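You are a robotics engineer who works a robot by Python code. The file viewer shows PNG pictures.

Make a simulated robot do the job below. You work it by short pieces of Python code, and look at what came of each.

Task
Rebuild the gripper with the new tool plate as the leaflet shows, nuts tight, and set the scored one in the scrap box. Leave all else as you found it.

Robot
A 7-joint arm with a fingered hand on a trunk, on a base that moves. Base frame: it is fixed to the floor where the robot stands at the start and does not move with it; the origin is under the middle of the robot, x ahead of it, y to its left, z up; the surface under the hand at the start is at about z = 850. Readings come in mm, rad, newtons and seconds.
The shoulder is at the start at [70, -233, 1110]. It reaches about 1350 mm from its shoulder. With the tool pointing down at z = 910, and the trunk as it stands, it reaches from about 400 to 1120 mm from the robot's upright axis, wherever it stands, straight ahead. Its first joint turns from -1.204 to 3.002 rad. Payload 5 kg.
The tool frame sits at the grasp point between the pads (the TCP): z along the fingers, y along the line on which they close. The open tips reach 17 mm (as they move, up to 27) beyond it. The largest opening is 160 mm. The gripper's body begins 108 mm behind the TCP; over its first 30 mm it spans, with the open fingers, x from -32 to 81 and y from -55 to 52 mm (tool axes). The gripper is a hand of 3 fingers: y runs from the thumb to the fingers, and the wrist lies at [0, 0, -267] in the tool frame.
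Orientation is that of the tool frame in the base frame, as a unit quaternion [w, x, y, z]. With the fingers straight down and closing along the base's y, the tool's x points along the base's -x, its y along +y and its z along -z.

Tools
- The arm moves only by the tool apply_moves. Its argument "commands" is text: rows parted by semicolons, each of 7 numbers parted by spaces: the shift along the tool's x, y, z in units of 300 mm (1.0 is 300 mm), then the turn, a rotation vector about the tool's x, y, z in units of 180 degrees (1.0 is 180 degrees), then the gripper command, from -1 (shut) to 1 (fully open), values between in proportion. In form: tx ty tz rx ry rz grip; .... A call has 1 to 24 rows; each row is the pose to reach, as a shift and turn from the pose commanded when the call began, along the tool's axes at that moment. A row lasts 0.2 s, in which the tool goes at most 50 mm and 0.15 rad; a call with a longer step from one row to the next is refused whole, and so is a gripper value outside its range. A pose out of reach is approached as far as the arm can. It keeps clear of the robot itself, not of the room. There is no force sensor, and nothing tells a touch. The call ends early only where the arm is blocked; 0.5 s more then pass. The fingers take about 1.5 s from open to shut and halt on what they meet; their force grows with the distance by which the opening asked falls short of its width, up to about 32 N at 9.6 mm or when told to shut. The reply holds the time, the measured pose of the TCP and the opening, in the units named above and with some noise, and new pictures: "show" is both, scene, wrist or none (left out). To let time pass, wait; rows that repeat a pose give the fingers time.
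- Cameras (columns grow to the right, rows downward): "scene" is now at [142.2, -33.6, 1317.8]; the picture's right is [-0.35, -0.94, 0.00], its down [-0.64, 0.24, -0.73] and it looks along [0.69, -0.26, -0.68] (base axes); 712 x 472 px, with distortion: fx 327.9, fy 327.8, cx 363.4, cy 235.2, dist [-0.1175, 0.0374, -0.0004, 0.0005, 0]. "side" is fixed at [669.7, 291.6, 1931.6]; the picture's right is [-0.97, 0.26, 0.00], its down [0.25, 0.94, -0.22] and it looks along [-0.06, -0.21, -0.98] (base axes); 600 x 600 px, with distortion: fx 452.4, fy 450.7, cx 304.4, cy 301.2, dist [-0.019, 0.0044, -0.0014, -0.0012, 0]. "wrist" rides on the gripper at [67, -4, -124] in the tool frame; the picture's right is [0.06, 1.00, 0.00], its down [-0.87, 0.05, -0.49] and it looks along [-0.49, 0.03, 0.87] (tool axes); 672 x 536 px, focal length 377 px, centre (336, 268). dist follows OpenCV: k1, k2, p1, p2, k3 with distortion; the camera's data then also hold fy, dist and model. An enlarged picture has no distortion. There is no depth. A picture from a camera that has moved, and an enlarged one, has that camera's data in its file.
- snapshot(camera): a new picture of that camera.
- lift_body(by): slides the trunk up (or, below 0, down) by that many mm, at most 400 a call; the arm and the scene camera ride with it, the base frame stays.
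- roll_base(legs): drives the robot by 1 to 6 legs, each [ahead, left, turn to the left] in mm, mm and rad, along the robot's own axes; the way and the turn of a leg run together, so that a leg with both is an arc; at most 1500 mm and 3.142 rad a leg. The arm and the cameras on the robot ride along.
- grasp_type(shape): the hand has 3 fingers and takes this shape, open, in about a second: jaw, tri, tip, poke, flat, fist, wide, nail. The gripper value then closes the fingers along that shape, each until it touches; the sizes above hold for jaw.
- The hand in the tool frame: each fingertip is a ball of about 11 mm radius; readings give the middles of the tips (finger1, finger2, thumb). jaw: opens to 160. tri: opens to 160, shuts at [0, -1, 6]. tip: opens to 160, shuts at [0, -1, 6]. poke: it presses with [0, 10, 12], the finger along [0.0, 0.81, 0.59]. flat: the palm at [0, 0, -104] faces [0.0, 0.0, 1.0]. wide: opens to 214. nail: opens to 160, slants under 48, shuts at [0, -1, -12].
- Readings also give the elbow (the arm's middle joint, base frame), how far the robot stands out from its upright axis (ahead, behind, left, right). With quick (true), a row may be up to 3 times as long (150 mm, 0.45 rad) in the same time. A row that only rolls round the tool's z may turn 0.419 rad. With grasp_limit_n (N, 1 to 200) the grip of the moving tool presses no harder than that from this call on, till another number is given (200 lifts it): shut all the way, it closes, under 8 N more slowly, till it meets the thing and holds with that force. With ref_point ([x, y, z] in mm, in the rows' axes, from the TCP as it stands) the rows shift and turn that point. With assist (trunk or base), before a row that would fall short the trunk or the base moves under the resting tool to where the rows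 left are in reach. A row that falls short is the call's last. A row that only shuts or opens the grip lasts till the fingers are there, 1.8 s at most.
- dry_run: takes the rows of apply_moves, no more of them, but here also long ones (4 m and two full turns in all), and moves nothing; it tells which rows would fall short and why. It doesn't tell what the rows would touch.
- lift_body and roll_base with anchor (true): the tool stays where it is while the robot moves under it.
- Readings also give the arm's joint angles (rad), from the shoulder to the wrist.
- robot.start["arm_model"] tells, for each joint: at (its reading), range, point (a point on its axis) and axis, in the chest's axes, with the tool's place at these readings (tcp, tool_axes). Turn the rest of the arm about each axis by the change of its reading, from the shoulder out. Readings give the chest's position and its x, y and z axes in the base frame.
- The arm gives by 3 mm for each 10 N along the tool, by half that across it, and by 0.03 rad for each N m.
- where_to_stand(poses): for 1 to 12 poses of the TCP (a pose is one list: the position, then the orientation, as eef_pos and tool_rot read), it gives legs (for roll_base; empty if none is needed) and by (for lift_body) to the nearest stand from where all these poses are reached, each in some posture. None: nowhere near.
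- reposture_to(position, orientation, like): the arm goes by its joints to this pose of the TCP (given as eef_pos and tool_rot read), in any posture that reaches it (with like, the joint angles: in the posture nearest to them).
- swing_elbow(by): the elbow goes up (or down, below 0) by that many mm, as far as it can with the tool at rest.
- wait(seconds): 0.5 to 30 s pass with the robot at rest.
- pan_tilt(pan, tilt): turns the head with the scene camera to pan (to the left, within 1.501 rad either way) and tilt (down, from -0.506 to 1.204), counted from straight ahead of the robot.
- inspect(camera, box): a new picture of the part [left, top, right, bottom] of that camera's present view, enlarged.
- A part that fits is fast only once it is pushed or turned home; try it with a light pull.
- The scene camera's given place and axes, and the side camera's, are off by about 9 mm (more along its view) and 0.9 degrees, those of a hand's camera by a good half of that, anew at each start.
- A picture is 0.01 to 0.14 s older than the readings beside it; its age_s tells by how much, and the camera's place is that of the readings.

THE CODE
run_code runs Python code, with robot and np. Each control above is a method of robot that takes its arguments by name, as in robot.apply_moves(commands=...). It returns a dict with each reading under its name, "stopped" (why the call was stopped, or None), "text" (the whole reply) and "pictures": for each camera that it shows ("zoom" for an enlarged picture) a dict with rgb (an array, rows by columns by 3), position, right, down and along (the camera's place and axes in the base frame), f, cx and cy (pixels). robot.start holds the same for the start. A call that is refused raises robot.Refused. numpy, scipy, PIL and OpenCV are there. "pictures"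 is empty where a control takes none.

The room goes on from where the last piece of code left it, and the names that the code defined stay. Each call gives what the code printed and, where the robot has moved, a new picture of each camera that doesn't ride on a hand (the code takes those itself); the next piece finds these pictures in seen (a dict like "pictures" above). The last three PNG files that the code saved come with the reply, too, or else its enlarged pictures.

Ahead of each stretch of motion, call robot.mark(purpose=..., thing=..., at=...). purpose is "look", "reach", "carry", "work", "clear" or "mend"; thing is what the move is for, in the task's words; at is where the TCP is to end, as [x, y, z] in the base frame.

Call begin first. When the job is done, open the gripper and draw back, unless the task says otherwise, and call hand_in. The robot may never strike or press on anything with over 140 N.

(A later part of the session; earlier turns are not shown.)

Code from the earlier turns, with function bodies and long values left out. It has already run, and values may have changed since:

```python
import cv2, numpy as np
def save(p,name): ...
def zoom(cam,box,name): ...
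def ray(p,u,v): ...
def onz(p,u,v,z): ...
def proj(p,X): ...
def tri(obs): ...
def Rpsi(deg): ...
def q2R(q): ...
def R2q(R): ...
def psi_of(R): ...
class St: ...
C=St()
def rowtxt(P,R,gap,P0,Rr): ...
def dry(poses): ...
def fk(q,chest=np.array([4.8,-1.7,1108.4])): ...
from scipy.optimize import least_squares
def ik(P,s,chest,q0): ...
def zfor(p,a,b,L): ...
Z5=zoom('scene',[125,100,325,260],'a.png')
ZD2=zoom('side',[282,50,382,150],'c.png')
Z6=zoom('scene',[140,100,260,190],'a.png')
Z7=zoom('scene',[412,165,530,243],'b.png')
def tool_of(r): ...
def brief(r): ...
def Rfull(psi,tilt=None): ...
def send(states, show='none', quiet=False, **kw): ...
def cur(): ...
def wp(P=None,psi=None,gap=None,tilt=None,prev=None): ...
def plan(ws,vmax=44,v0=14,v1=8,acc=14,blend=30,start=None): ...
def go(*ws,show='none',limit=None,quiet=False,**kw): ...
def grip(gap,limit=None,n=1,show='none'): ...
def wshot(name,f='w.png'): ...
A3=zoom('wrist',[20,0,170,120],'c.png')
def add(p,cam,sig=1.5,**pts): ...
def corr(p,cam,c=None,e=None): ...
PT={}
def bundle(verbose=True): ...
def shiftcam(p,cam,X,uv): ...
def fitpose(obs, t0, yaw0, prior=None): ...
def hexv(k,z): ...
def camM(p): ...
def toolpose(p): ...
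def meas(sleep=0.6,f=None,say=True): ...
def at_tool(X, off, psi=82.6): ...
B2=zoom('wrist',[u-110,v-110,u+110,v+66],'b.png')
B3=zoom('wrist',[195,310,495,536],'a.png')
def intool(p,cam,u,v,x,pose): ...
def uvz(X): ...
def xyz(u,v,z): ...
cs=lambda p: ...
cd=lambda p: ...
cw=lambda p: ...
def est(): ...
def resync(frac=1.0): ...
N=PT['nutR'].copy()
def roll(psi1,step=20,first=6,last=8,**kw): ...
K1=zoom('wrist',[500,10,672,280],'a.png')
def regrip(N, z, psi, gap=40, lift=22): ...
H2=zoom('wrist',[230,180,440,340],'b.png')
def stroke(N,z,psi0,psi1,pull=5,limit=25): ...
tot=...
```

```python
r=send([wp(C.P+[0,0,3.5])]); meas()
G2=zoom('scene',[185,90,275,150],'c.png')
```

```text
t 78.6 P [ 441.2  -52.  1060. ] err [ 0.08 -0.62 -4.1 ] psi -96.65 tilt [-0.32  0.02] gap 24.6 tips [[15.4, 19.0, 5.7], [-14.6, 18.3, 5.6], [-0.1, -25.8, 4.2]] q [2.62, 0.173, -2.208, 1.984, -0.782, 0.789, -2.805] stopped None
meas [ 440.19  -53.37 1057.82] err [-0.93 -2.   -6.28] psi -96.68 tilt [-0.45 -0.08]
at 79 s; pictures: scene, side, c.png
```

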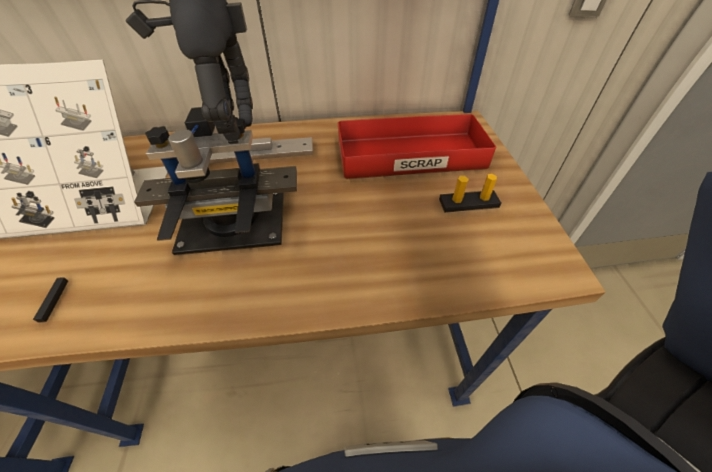

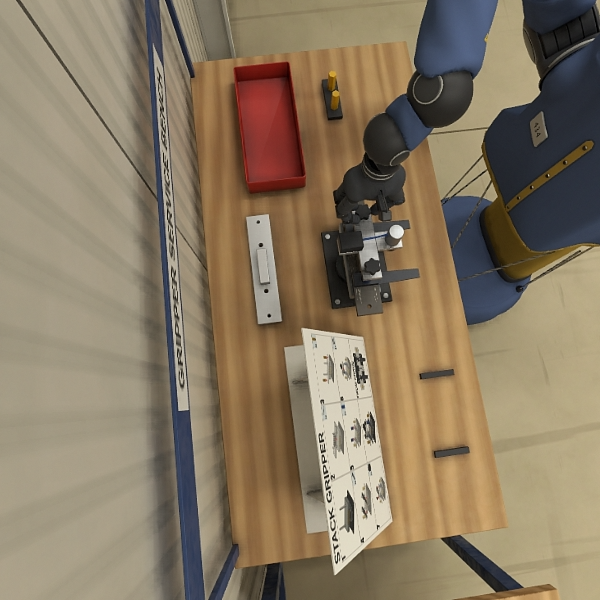

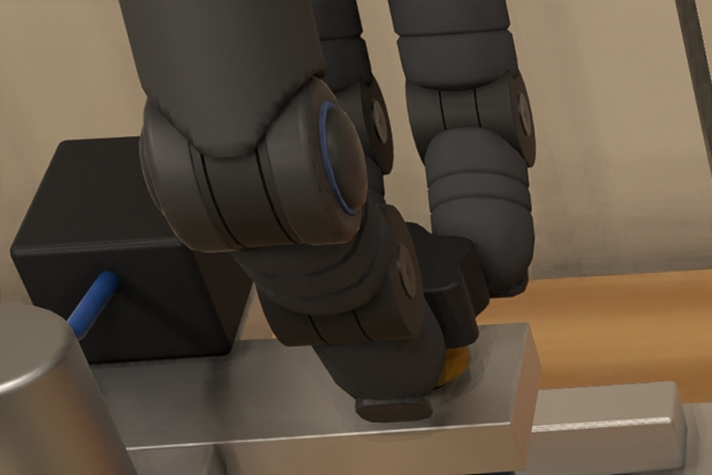

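```python
for i in range(3):
    e=stroke(N,1056+0.6*i,82.9,262.9,pull=7.5); tot+=180; print('total',tot)
    G2=zoom('scene',[185,90,275,150],'c%d.png'%i)
    if e[2]>-2.4: break
```

```text
t 86.7 P [ 440.   -52.1 1059.2] err [-1.12 -0.72 -4.3 ] psi -96.89 tilt [-0.24  0.1 ] gap 22.7 tips [[14.3, 19.3, 6.1], [-15.3, 18.1, 5.5], [0.2, -25.4, 4.4]] q [2.611, 0.178, -2.199, 1.983, -0.796, 0.787, -2.805] stopped None
z at grip 1055.9 now 1058.589471952675 err [-0.72 -1.1  -4.91]
total 870
t 94.8 P [ 441.5  -51.5 1059.1] err [ 0.38 -0.12 -5.  ] psi -96.81 tilt [-0.17 -0.15] gap 23.8 tips [[15.1, 19.3, 5.9], [-15.2, 17.4, 5.7], [0.2, -25.9, 5.0]] q [2.601, 0.187, -2.182, 1.983, -0.82, 0.777, -2.812] stopped None
z at grip 1057.1 now 1059.2969357600648 err [ 0.56 -1.56 -4.8 ]
total 1050
t 103.0 P [ 442.1  -51.8 1060.8] err [ 0.98 -0.42 -3.9 ] psi -96.65 tilt [-0.32  0.02] gap 21.6 tips [[15.0, 18.9, 7.6], [-14.9, 18.6, 5.8], [-0.2, -25.8, 4.5]] q [2.653, 0.152, -2.251, 1.986, -0.717, 0.803, -2.782] stopped None
z at grip 1057.7 now 1060.753597329975 err [ 0.23 -0.99 -3.95]
total 1230
at 103 s; pictures: scene, side, c0.png, c1.png, c2.png
```

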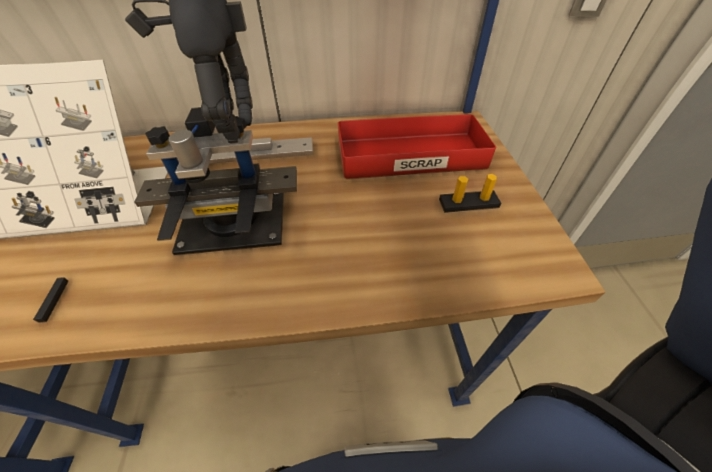

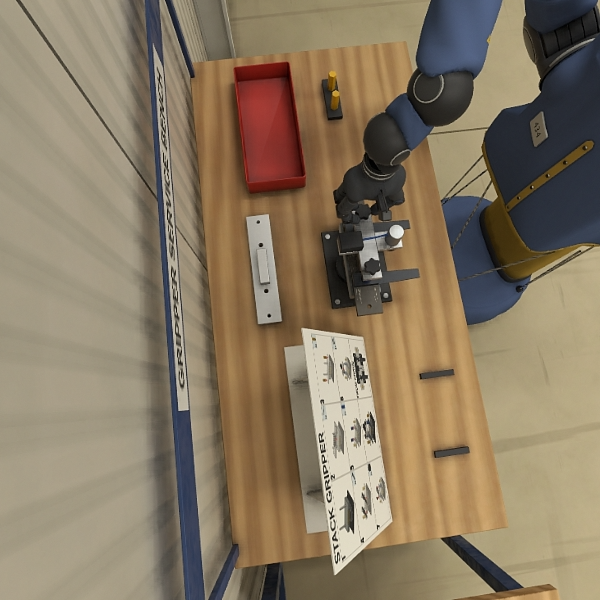

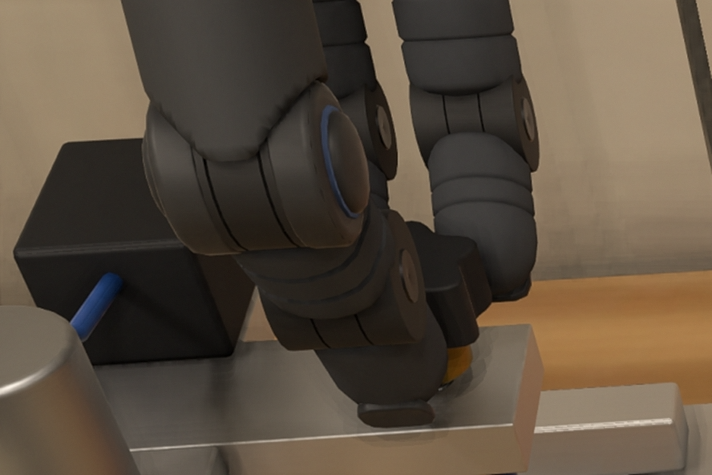

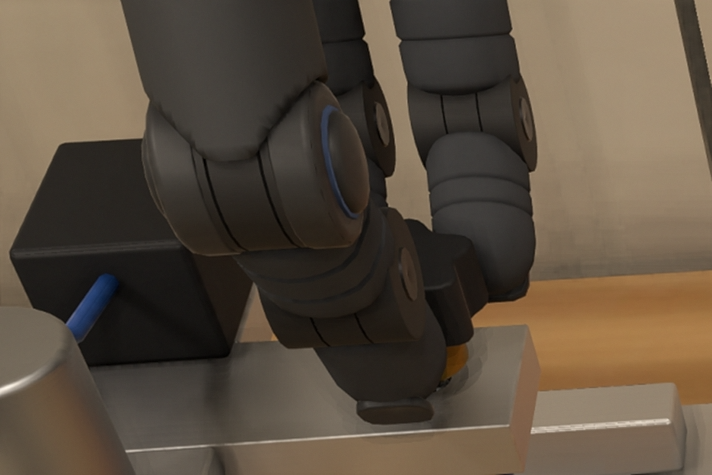

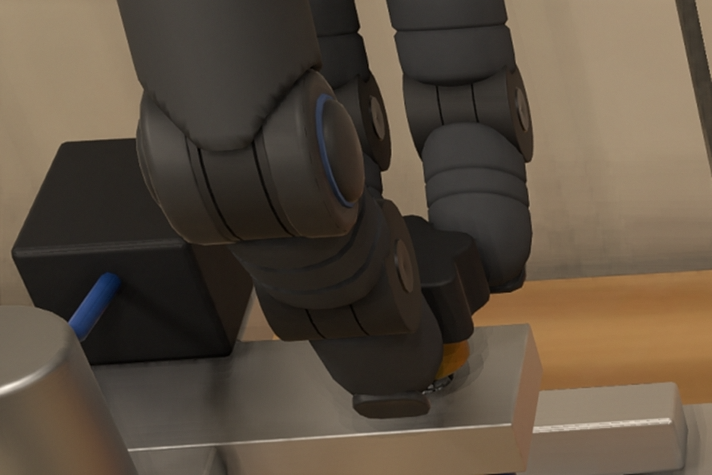

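```python
def stroke(N,z,psi0,psi1,pull=5,limit=25,gap=38):
    st=regrip(N,z,psi0,gap=gap); st+=[wp([N[0],N[1],z],psi=psi0,gap=0)]
    r=send(st,quiet=True,grasp_limit_n=limit); z0=r['eef_pos'][2]; tp=r['fingertips']
    if r['stopped']: raise RuntimeError('stopped')
    sg=np.sign(psi1-psi0); P=[N[0],N[1],z+pull]
    st=[wp(P,psi=psi0+5*sg)]; L=psi1-psi0-5*sg; n=int(np.ceil(abs(L)/22))+1; w=np.ones(n); w[0]=0.6; w[-1]=0.45
    st+=[wp(P,psi=psi0+5*sg+a) for a in np.cumsum(w)*L/w.sum()]
    r=send(st,quiet=True); meas(say=False); e=est()-C.P; print('t',r['time'],'z at grip',z0,'now %.1f'%est()[2],'err',e,'psi %.2f'%psi_of(C.mR),'gap',r['finger_gap'],tp,r['fingertips'],'q7',r['joint angles'][6])
    if r['stopped']: raise RuntimeError('stopped')
    return e
for i in range(3):
    e=stroke(N,1057.5+0.7*i,22.9,262.9,pull=7.5); tot+=240; print('total',tot)
    G2=zoom('scene',[185,90,275,150],'c%d.png'%i)
    if e[2]>-2.4: break
```

```text
t 112.9 z at grip 1059.5 now 1065.4 err [ 0.87 -0.25  0.43] psi -97.09 gap 23.2 [[14.9, 21.1, 5.5], [-14.9, 18.6, 5.8], [0.3, -25.8, 3.8]] [[14.9, 21.1, 5.5], [-15.1, 16.9, 5.7], [-0.1, -24.4, 4.2]] q7 -2.773
total 1470
at 113 s; pictures: scene, side, c0.png
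```

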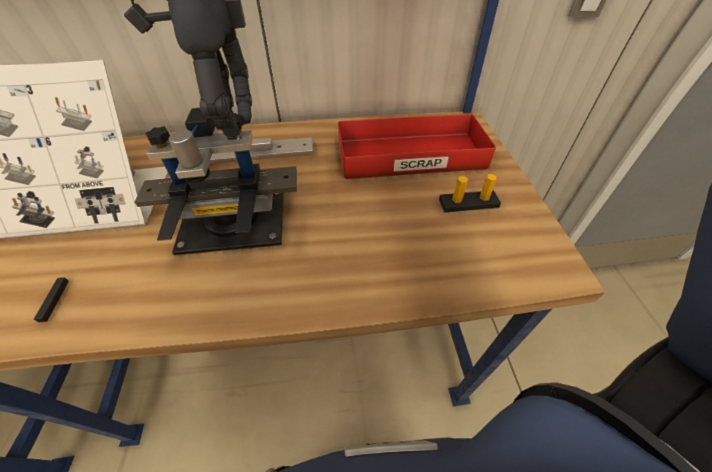

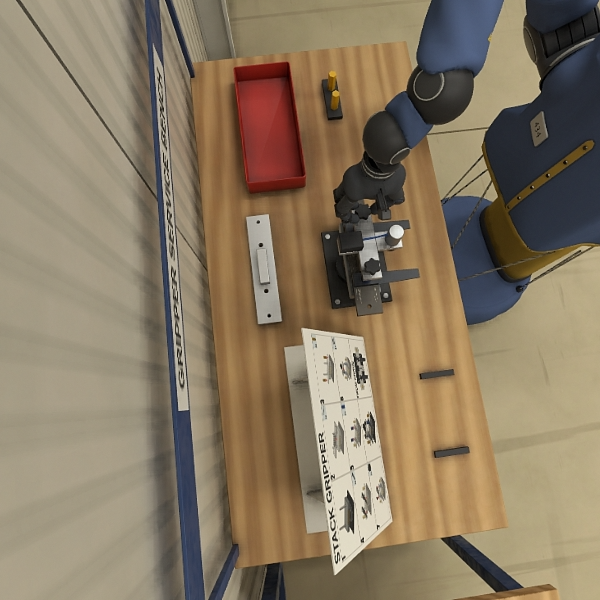

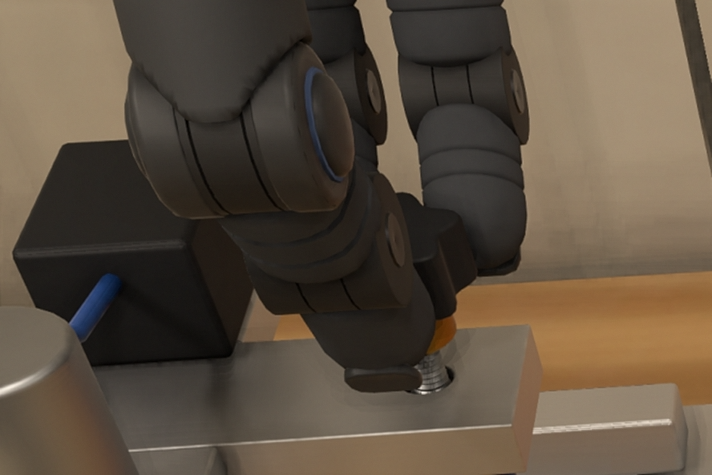

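```python
bundle(False)
def zon(q,X,uv):
    o=least_squares(lambda z:proj(q,[X[0],X[1],z[0]])-np.array(uv),[X[2]-10]);return round(o.x[0],2),o.fun.round(1)
def thick(q,top,bot,ztop):
    X=onz(q,*top,ztop); return zon(q,X,bot)
print('new plate',PT['nFL'][2],thick(cw(A3),(461,484),(486,477),PT['nFL'][2]),thick(cs(Z5),(623,167),(622,178),PT['nFL'][2]))
print('rack',PT['r1'][2],thick(cs(Z7),(202,265),(194,293),PT['r1'][2]),thick(cs(Z7),(534,236),(522,264),PT['r1'][2]),thick(cd(ZD2),(363,397),(360,414),PT['r1'][2]))
print('old plate',PT['oFR'][2],thick(cs(Z5),(581,266),(582,280),PT['oFR'][2]),thick(cw(B2),(486,137),(481,122),PT['oFR'][2]))
print('bridge',PT['bFR'][2],thick(cs(Z6),(628,245),(635,277),PT['bFR'][2]),thick(cw(B3),(420,110),(416,74),PT['bFR'][2]))
print(PT['nutR'],PT['nutL'],PT['r1'],PT['r2'])
```

```text
wrist [  2.76  -1.37 -10.39] [-0.67  0.08 -0.31] [0.53 0.81 1.43]
scene [ 1.49  7.26 -7.7 ] [0.08 0.68 0.12] [1.11 1.64 1.28]
side [ 3.98 -2.12 -3.13] [-0.12  0.38 -0.53] [2.6  2.17 2.49]
rms 0.6145781217946032 big [('scene', 'nutR', array([0.6, 3. ])), ('scene', 'oFL', array([-0.2,  2.6])), ('scene', 'oFR', array([-0.5,  3.6]))]
new plate 859.1173039034768 (np.float64(848.33), array([-0. , -0.1])) (np.float64(848.33), array([ 2.4, -0.3]))
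rack 860.9874301125901 (np.float64(847.49), array([0.2, 0. ])) (np.float64(847.65), array([-0.6, -0.3])) (np.float64(848.38), array([0.5, 0.1]))
old plate 944.772787878605 (np.float64(933.69), array([ 1.6, -0.3])) (np.float64(934.64), array([-2.1,  1.1]))
bridge 1030.2115748450888 (np.float64(1018.83), array([ 2.2, -0.7])) (np.float64(1019.03), array([-1.7,  0.3]))
[ 441.06  -51.47 1052.67] [ 455.93   66.83 1052.75] [ 383.35 -437.32  860.99] [ 375.99 -496.88  860.96]
at 113 s; pictures: none, as the robot has not moved
```

```python
robot.mark(purpose='carry',thing='right nut',at=[414,-189,874])
PK={}
T=xyz(-200,-10,874)
r=go(dict(P=[N[0],N[1],1085]),dict(P=[N[0],N[1],1102],psi=255),dict(P=xyz(-190,-10,1060),psi=180),dict(P=T+[0,0,70],psi=112.9),dict(P=T+[0,0,8]),v0=6,blend=25)
meas()
S=robot.snapshot(camera='scene')['pictures']['scene']; u,v=proj(cs(S),T)
G2=zoom('scene',[u-45,v-30,u+45,v+30],'c.png')
H2=zoom('wrist',[230,180,440,340],'b.png')
```

```text
t 118.2 P [ 415.5 -189.8  884.5] err [ 1.54 -0.7   2.5 ] psi 113.26 tilt [-0.16 -0.03] gap 24.1 tips [[14.9, 21.1, 5.5], [-15.1, 16.9, 5.7], [-0.1, -24.4, 4.2]] q [2.286, 0.466, -2.142, 2.236, -1.028, 0.372, -0.29] stopped None
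meas [ 416.81 -191.4   883.  ] err [ 2.85 -2.31  1.  ] psi 113.31 tilt [-0.2  0.2]
at 118 s; pictures: scene, side, c.png, b.png
```

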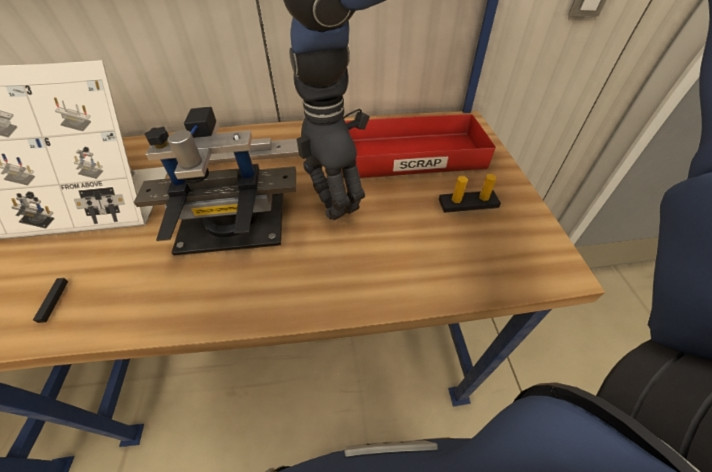

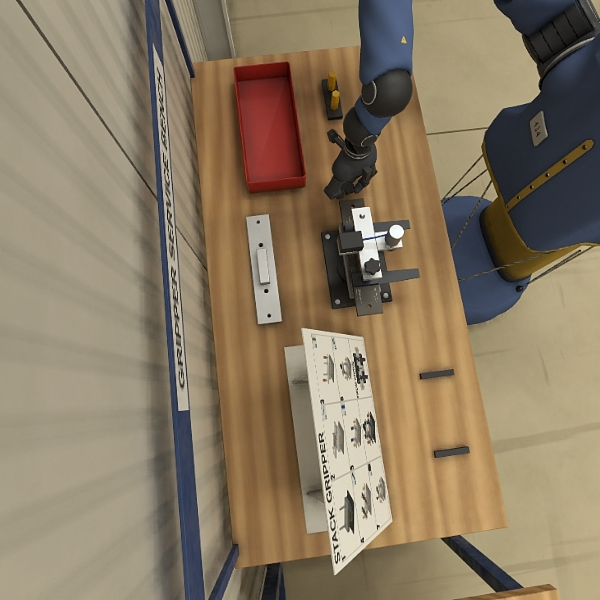

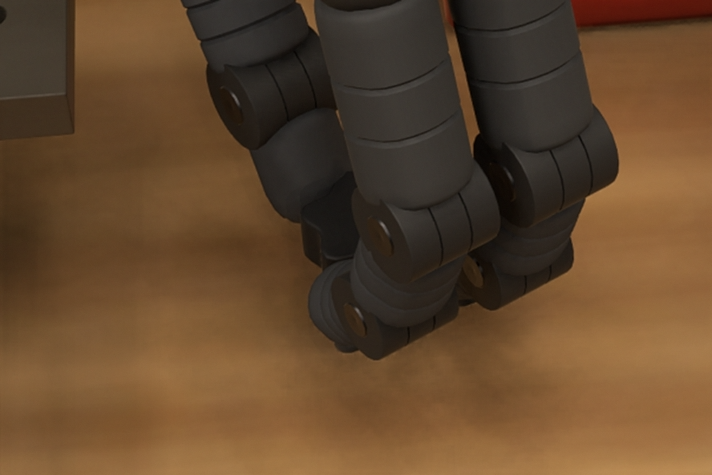

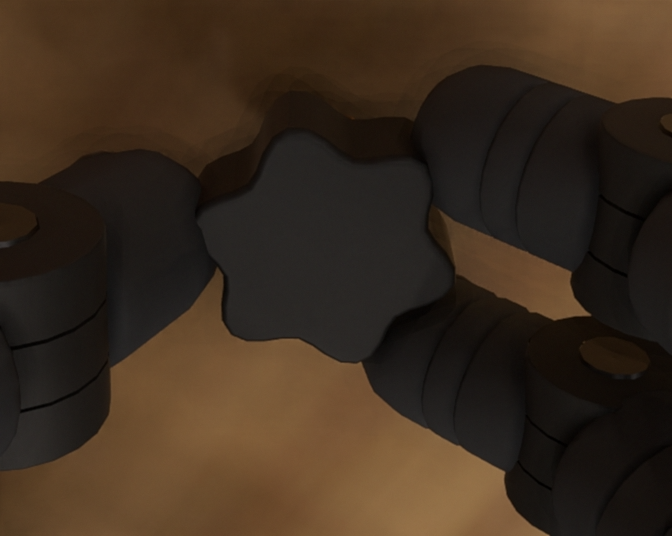

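```python
P0=C.P.copy()
r=send([wp(P0+[0,0,-d]) for d in (4.5,8,10.5)]); meas()
H2=zoom('wrist',[230,180,440,340],'b.png')
```

```text
t 119.3 P [ 414.1 -191.   872.9] err [ 0.14 -1.9   1.4 ] psi 113.41 tilt [-0.25  0.03] gap 24.1 tips [[14.9, 21.1, 5.5], [-15.1, 16.9, 5.7], [-0.1, -24.4, 4.2]] q [2.271, 0.463, -2.143, 2.239, -1.026, 0.351, -0.284] stopped None
meas [ 412.92 -190.7   874.1 ] err [-1.04 -1.61  2.6 ] psi 113.28 tilt [-0.25  0.29]
at 119 s; pictures: scene, side, b.png
```

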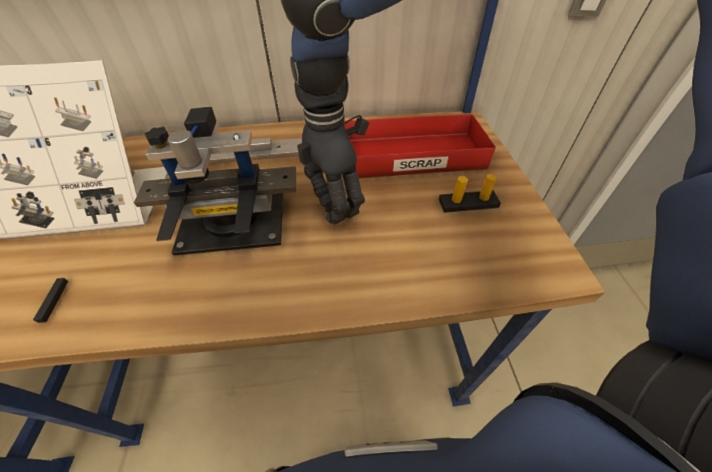

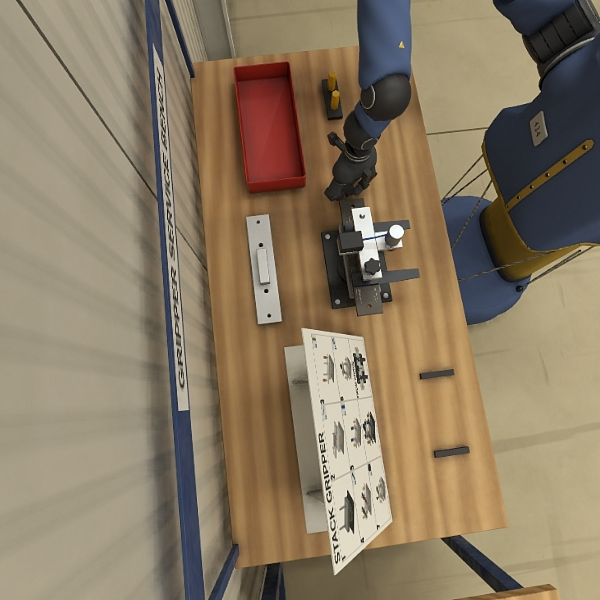

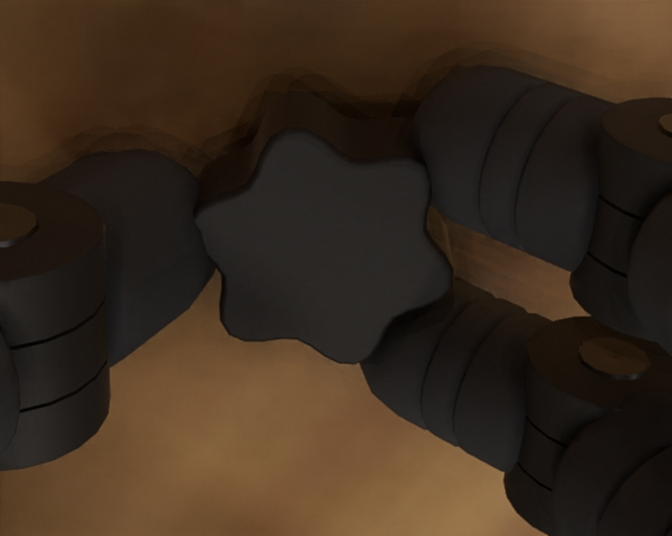

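```python
PK['nutR']=(est().copy(),C.psi)
robot.mark(purpose='clear',thing='right nut',at=[414,-190,930])
r=grip(40)
robot.mark(purpose='reach',thing='left nut',at=[456,67,1056])
NL=PT['nutL'].copy(); NR=N.copy()
r=go(dict(P=C.P+[0,0,110]),dict(P=xyz(-150,-5,1120),psi=75),dict(P=xyz(20,0,1125),psi=15),dict(P=[NL[0],NL[1],1115],psi=-7.1,gap=38),dict(P=[NL[0],NL[1],1083]),v0=8,blend=35)
meas(); pI=C.pic
u,v=proj(cw(pI),NL)
H1=zoom('wrist',[u-100,v-80,u+100,v+80],'b.png'); print(proj(cw(H1),NL))
S=robot.snapshot(camera='scene')['pictures']['scene']; u,v=proj(cs(S),PK['nutR'][0])
G2=zoom('scene',[u-45,v-30,u+45,v+30],'c.png')
save(pI,'a.png')
```

```text
t 120.4 P [ 413.5 -189.3  872.2] err [-0.46 -0.2   0.7 ] psi 113.41 tilt [-0.25  0.03] gap 41.4 tips [[15.1, 30.1, 5.7], [-15.5, 30.2, 5.3], [0.0, -32.4, 4.6]] q [2.269, 0.463, -2.145, 2.239, -1.025, 0.349, -0.284] stopped None
t 125.2 P [ 456.1   67.4 1082.3] err [ 0.17  0.57 -0.7 ] psi -7.00 tilt [-0.01 -0.11] gap 37.9 tips [[15.1, 30.1, 5.7], [-14.7, 28.8, 6.8], [0.0, -31.3, 5.1]] q [2.37, 0.08, -1.859, 1.744, -1.204, 0.742, 1.81] stopped None
meas [ 456.36   67.34 1081.13] err [ 0.43  0.51 -1.87] psi -6.95 tilt [ 0.16 -0.12]
[338.33 268.72]
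at 125 s; pictures: scene, side, b.png, c.png, a.png
```

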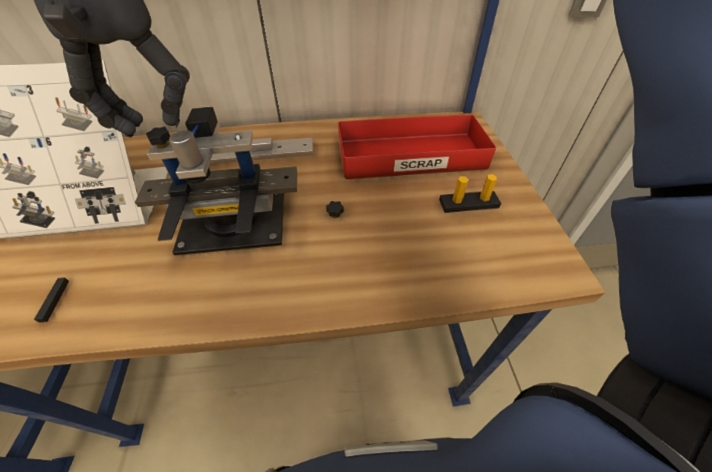

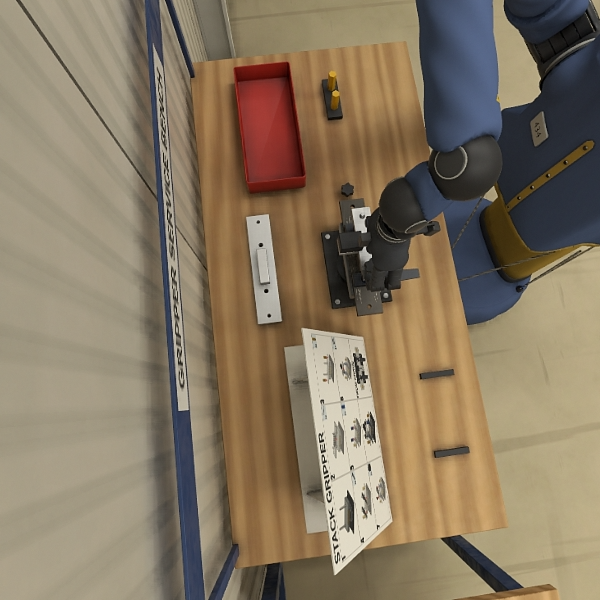

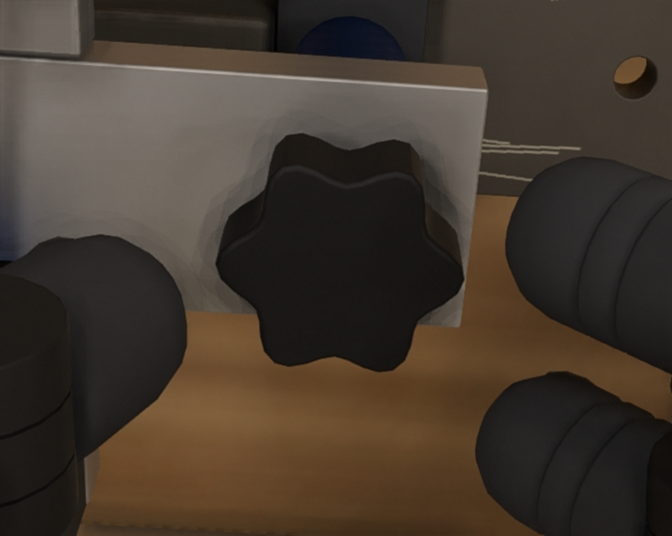

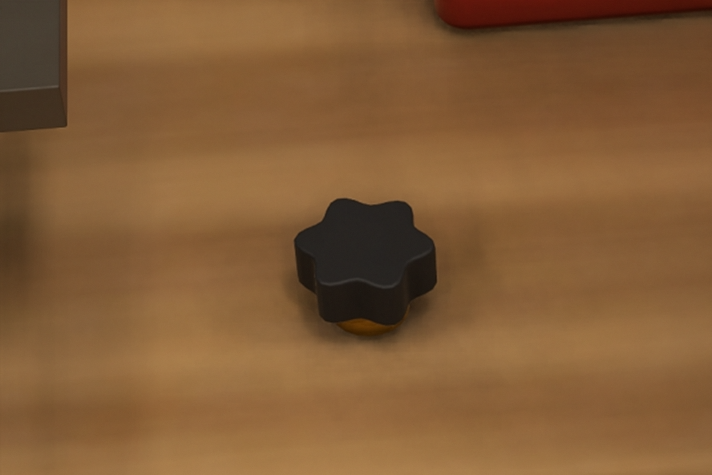

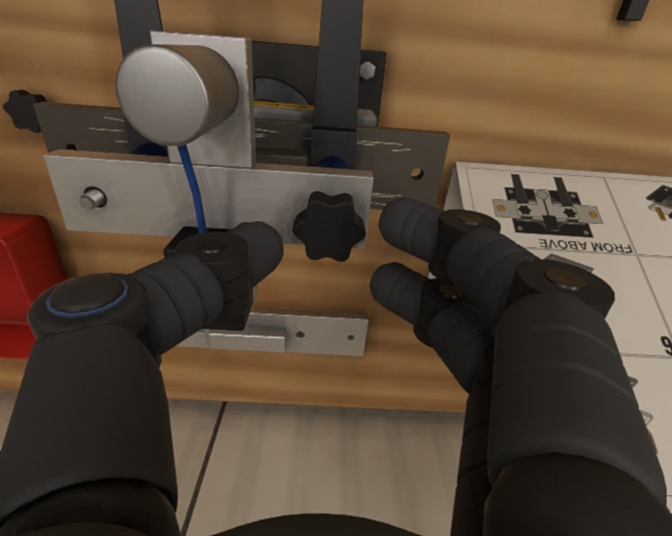

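```python
add(H1,'wrist',1.5,nutL=(340,272.5),bFL=(487,90),bBL=(460,326))
add(pI,'wrist',0.7,boltFL=(367.5,70),nhL=(350.5,337),nsL=(300,334.5),oFL=(449,132))
I1=zoom('wrist',[35,140,155,236],'a.png')
I2=zoom('scene',[208,115,268,155],'b.png')
r=go(dict(P=[NL[0],NL[1],1055.5]),v0=10,v1=4,acc=8); meas()
print('nut in tool',C.mR.T@(NL-est()))
r=grip(0,limit=30)
robot.mark(purpose='work',thing='left nut',at=[456,67,1057])
r=send(roll(30,step=8,first=4,last=8)); meas()
H2=zoom('wrist',[230,180,440,340],'c.png')
```

```text
t 126.3 P [ 457.1   65.3 1054.2] err [ 1.17 -1.53 -1.3 ] psi -7.00 tilt [-0.01 -0.11] gap 38.4 tips [[15.1, 30.1, 5.7], [-14.7, 28.8, 6.8], [0.0, -31.3, 5.1]] q [2.334, 0.082, -1.861, 1.768, -1.192, 0.696, 1.833] stopped None
meas [ 458.25   65.52 1054.48] err [ 2.32 -1.32 -1.02] psi -7.02 tilt [ 0.18 -0.17]
nut in tool [1.91 1.19 1.59]
t 128.0 P [ 458.2   66.1 1054.9] err [ 2.27 -0.73 -0.6 ] psi -6.88 tilt [-0.01 -0.11] gap 24.0 tips [[14.6, 19.8, 6.5], [-15.0, 17.9, 6.6], [0.3, -24.8, 4.2]] q [2.334, 0.084, -1.861, 1.77, -1.19, 0.695, 1.831] stopped None
t 129.6 P [ 457.4   67.6 1054.3] err [ 1.47  0.77 -1.2 ] psi 29.91 tilt [-0.11 -0.03] gap 23.3 tips [[14.6, 19.8, 6.5], [-15.0, 15.9, 5.0], [-0.1, -23.0, 4.3]] q [2.391, 0.068, -1.929, 1.778, -1.096, 0.737, 1.22] stopped None
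meas [ 458.7    67.15 1053.8 ] err [ 2.76  0.32 -1.7 ] psi 29.88 tilt [0.05 0.03]
at 130 s; pictures: scene, side, a.png, b.png, c.png
```

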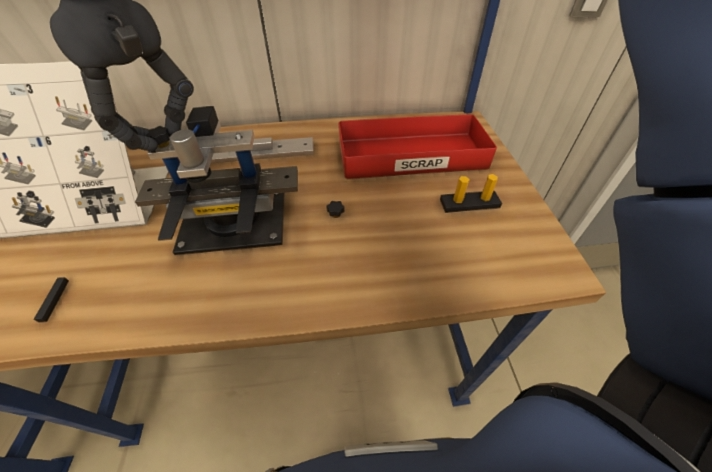

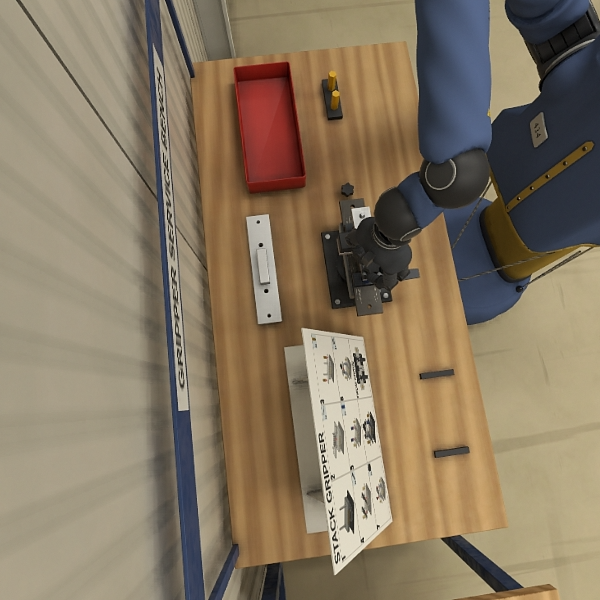

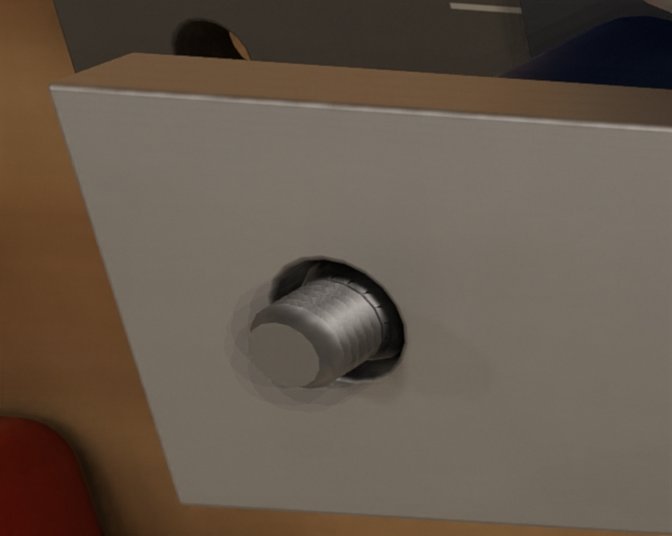

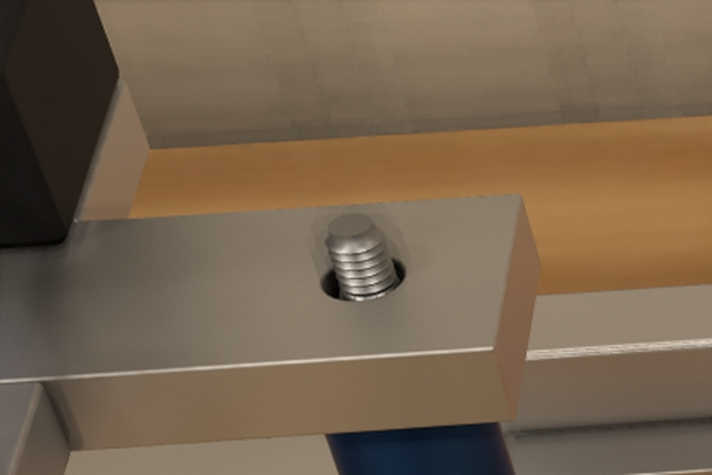

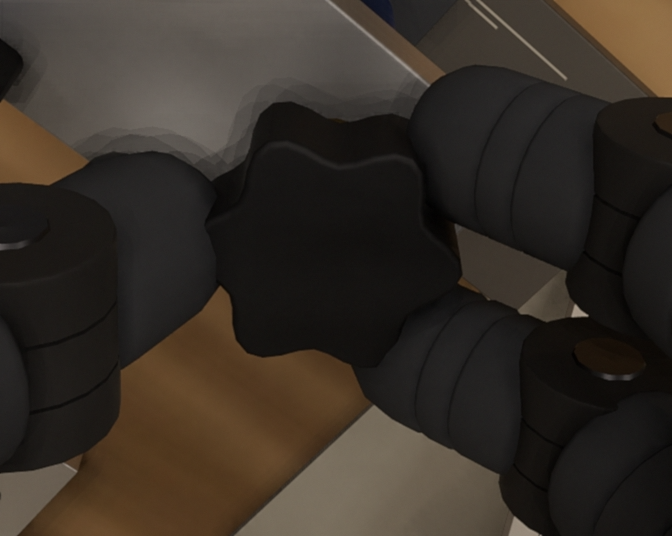

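```python
r=send(roll(130,step=20,first=10)); totL=132
st=regrip(NL,1057.5,-55,gap=38)
r=send(st); meas(); print('nut in tool',C.mR.T@(NL-est()))
H2=zoom('wrist',[230,180,440,340],'c.png')
```

```text
t 131.4 P [ 454.9   68.  1054.8] err [-1.03  1.17 -0.7 ] psi 130.46 tilt [-0.25 -0.26] gap 22.8 tips [[14.6, 19.8, 6.5], [-15.0, 15.9, 5.0], [-0.1, -23.0, 4.3]] q [2.569, -0.012, -2.159, 1.81, -0.735, 0.833, -0.391] stopped None
t 135.9 P [ 456.5   66.1 1057.9] err [ 0.57 -0.73  0.4 ] psi -54.67 tilt [-0.2   0.11] gap 36.7 tips [[14.4, 29.3, 6.1], [-15.3, 30.3, 6.4], [-0.2, -31.5, 5.0]] q [2.344, 0.08, -1.866, 1.765, -1.187, 0.709, 2.663] stopped None
meas [ 457.34   65.51 1058.12] err [ 1.41 -1.32  0.62] psi -54.68 tilt [-0.04 -0.11]
nut in tool [ 1.42 -0.22  5.26]
at 136 s; pictures: scene, side, c.png
```

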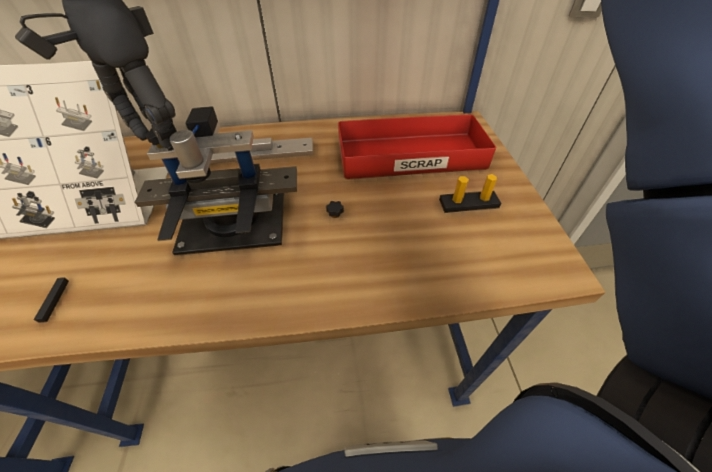

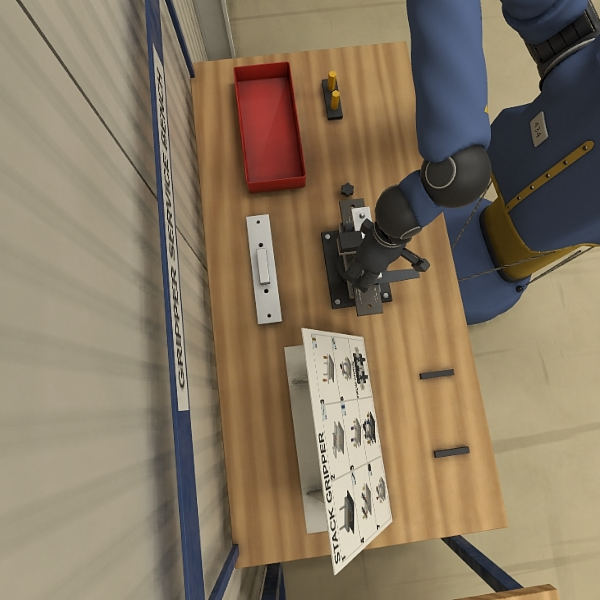

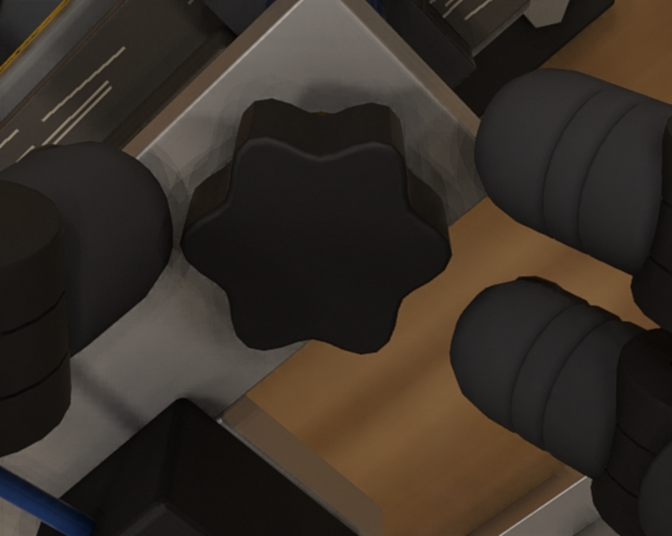

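```python
NLc=NL+[-1.2,0.4,0]
r=send([wp([NLc[0],NLc[1],1057.3]),wp([NLc[0],NLc[1],1057.3],gap=0)],grasp_limit_n=25)
P=[NLc[0],NLc[1],1060]
st=[wp(P,psi=-50)]+[wp(P,psi=a) for a in np.r_[-38,np.linspace(-18,152,9),168,183,198,213,228,240,247]]
r=send(st); meas(); totL+=302
H2=zoom('wrist',[230,180,440,340],'c.png')
G2=zoom('scene',[115,90,235,170],'b.png')
```

```text
t 137.1 P [ 454.9   66.7 1058.2] err [ 0.17 -0.53  0.9 ] psi -54.62 tilt [-0.1   0.05] gap 24.9 tips [[14.6, 22.2, 7.4], [-15.3, 21.0, 6.4], [0.7, -26.8, 4.5]] q [2.344, 0.082, -1.864, 1.768, -1.187, 0.707, 2.667] stopped None
t 141.1 P [ 456.2   66.4 1058.7] err [ 1.47 -0.83 -1.3 ] psi -112.59 tilt [-0.13 -0.22] gap 22.7 tips [[14.5, 19.1, 5.3], [-15.2, 19.4, 6.9], [0.1, -25.7, 4.4]] q [2.627, -0.037, -2.227, 1.82, -0.616, 0.86, -2.382] stopped None
meas [ 454.93   64.73 1059.46] err [ 0.2  -2.5  -0.54] psi -112.66 tilt [-0.32 -0.25]
at 141 s; pictures: scene, side, c.png, b.png
```

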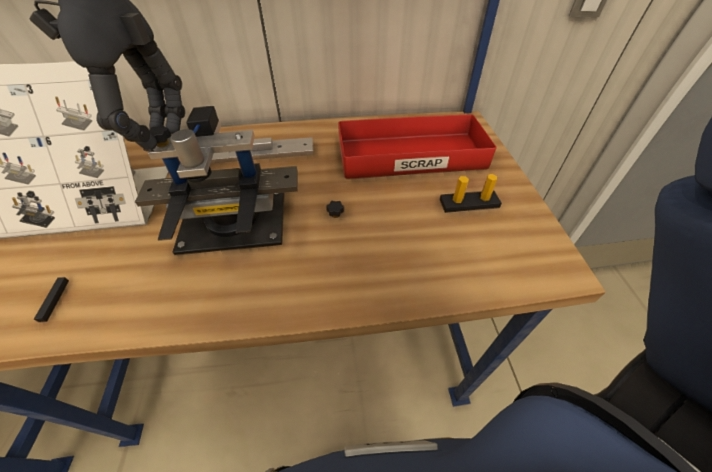

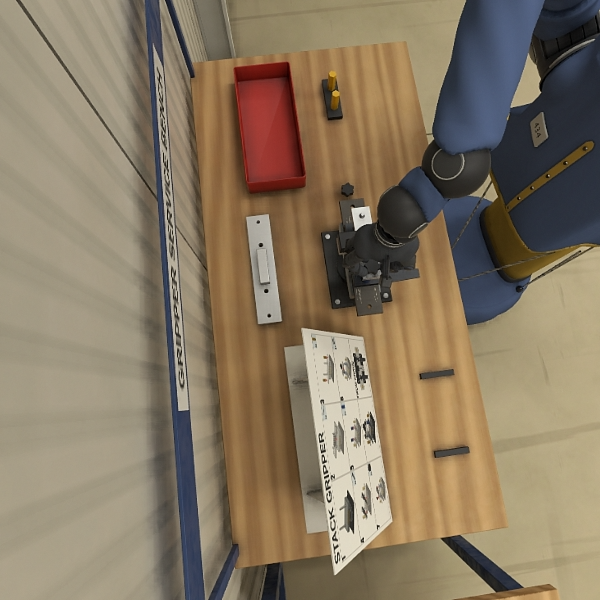

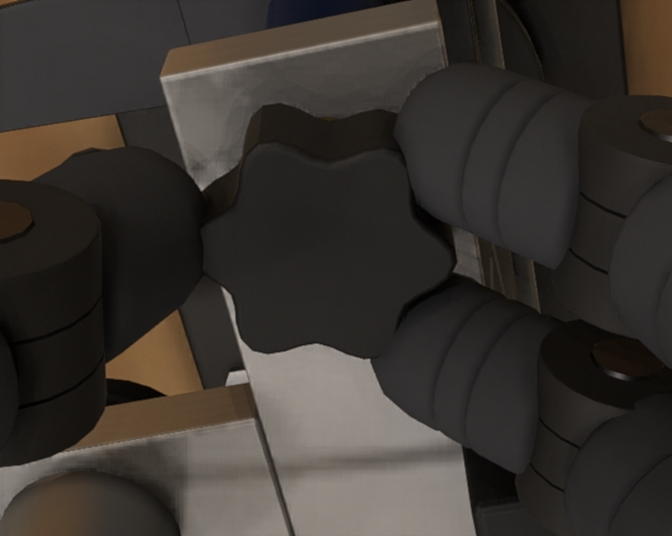

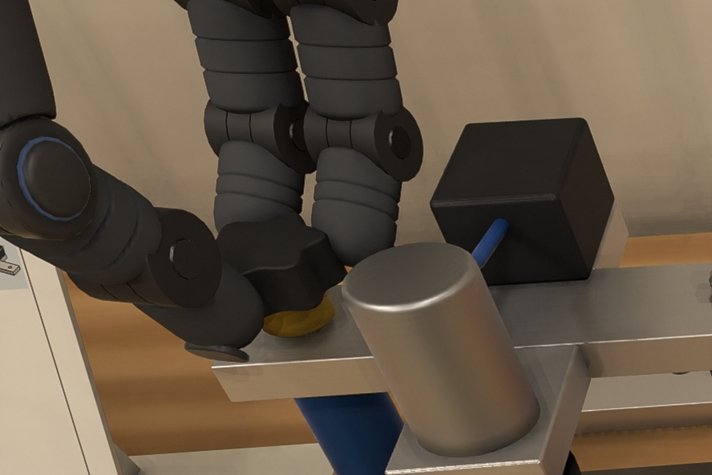

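```python
for i in range(4):
    e=stroke(NLc,1057.3+0.8*i,-54,247,pull=3 if i<2 else 7.5); totL+=300; print('total',totL)
    H2=zoom('wrist',[230,180,440,340],'c%d.png'%(i%2))
    if i>=2 and e[2]>-2.4: break
G2=zoom('scene',[115,90,235,170],'b.png')
```

```text
t 151.2 z at grip 1057.5 now 1057.7 err [ 0.02 -0.27 -2.61] psi -112.75 gap 22.7 [[15.2, 21.6, 6.4], [-15.2, 21.4, 6.1], [-0.1, -25.0, 5.1]] [[15.6, 19.9, 6.0], [-15.2, 18.6, 5.8], [-0.1, -25.0, 5.1]] q7 -2.18
total 734
t 161.9 z at grip 1058.4 now 1059.4 err [-0.03 -0.28 -1.66] psi -112.57 gap 23.1 [[14.7, 19.2, 5.7], [-15.2, 18.6, 5.8], [-0.3, -24.8, 4.1]] [[14.7, 19.2, 5.7], [-15.2, 18.6, 5.8], [-0.2, -26.0, 5.4]] q7 -2.204
total 1034
t 172.2 z at grip 1059.9 now 1062.0 err [ 0.18 -0.39 -4.39] psi -112.69 gap 21.9 [[14.7, 19.2, 5.7], [-15.2, 18.6, 5.8], [0.3, -26.9, 4.9]] [[14.9, 18.3, 6.3], [-15.4, 17.9, 6.4], [0.3, -25.6, 5.3]] q7 -2.178
total 1334
t 182.3 z at grip 1058.2 now 1066.2 err [ 1.51 -2.07 -1.01] psi -112.99 gap 23.6 [[15.8, 22.7, 5.7], [-15.7, 22.6, 6.1], [0.0, -22.9, 4.3]] [[14.7, 20.8, 5.7], [-15.1, 21.2, 6.3], [-0.5, -23.3, 5.1]] q7 -2.189
total 1634
at 182 s; pictures: scene, side, c0.png, c1.png, b.png
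```

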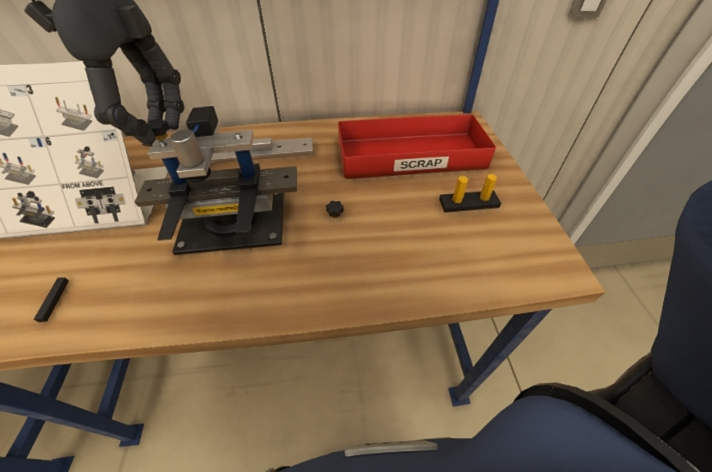

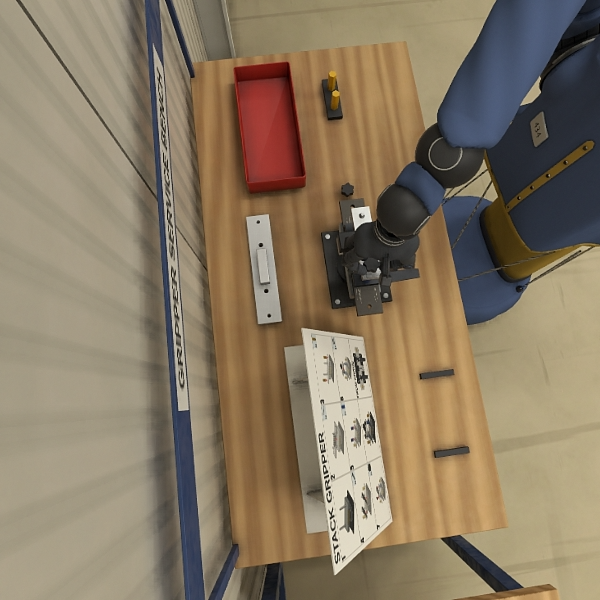

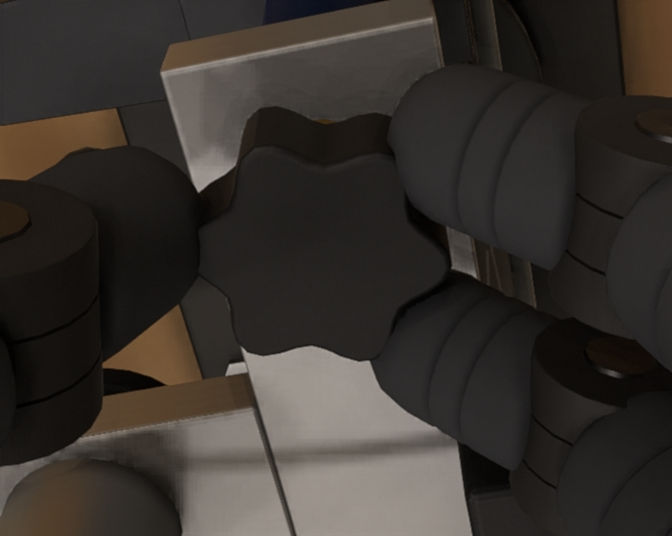

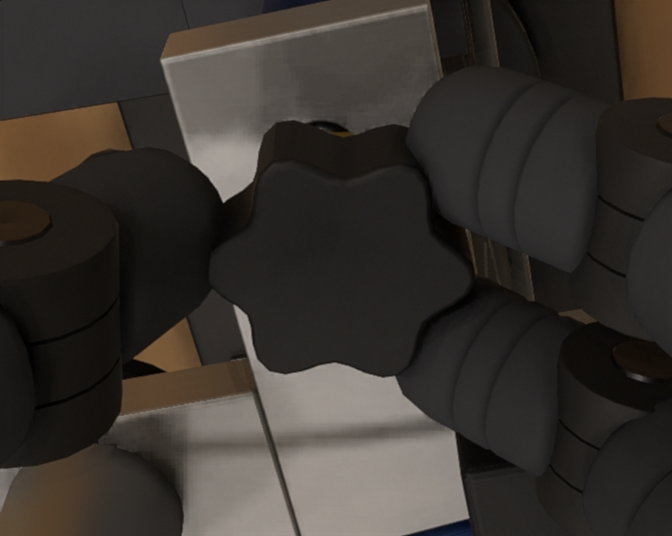

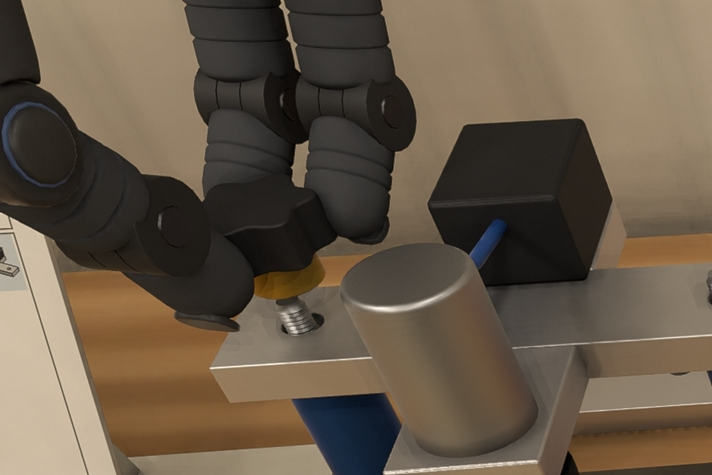

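```python
print(C.last['joint angles'],C.last['elbow'])
robot.mark(purpose='carry',thing='left nut',at=[406,-254,872])
T=xyz(-265,-10,872)
r=go(dict(P=[NLc[0],NLc[1],1095]),dict(P=xyz(50,0,1130),psi=235),dict(P=xyz(-150,-5,1125),psi=170),dict(P=xyz(-262,-10,1020),psi=115),dict(P=T+[0,0,60],psi=95),dict(P=T+[0,0,5]),v0=6,blend=35)
meas()
H2=zoom('wrist',[230,180,440,340],'b.png')
```

```text
[2.78, -0.164, -2.452, 1.827, -0.183, 0.922, -2.189] [125.2, -222.7, 1614.8]
t 187.6 P [ 408.1 -253.7  875.8] err [ 2.18 -0.1  -1.2 ] psi 95.11 tilt [-0.4 -0.1] gap 24.0 tips [[14.7, 20.8, 5.7], [-15.1, 21.2, 6.3], [-0.5, -23.3, 5.1]] q [2.295, 0.585, -2.173, 2.286, -1.079, 0.339, -0.056] stopped None
meas [ 407.65 -252.71  875.68] err [ 1.73  0.89 -1.32] psi 95.07 tilt [-0.37 -0.01]
at 188 s; pictures: scene, side, b.png
```

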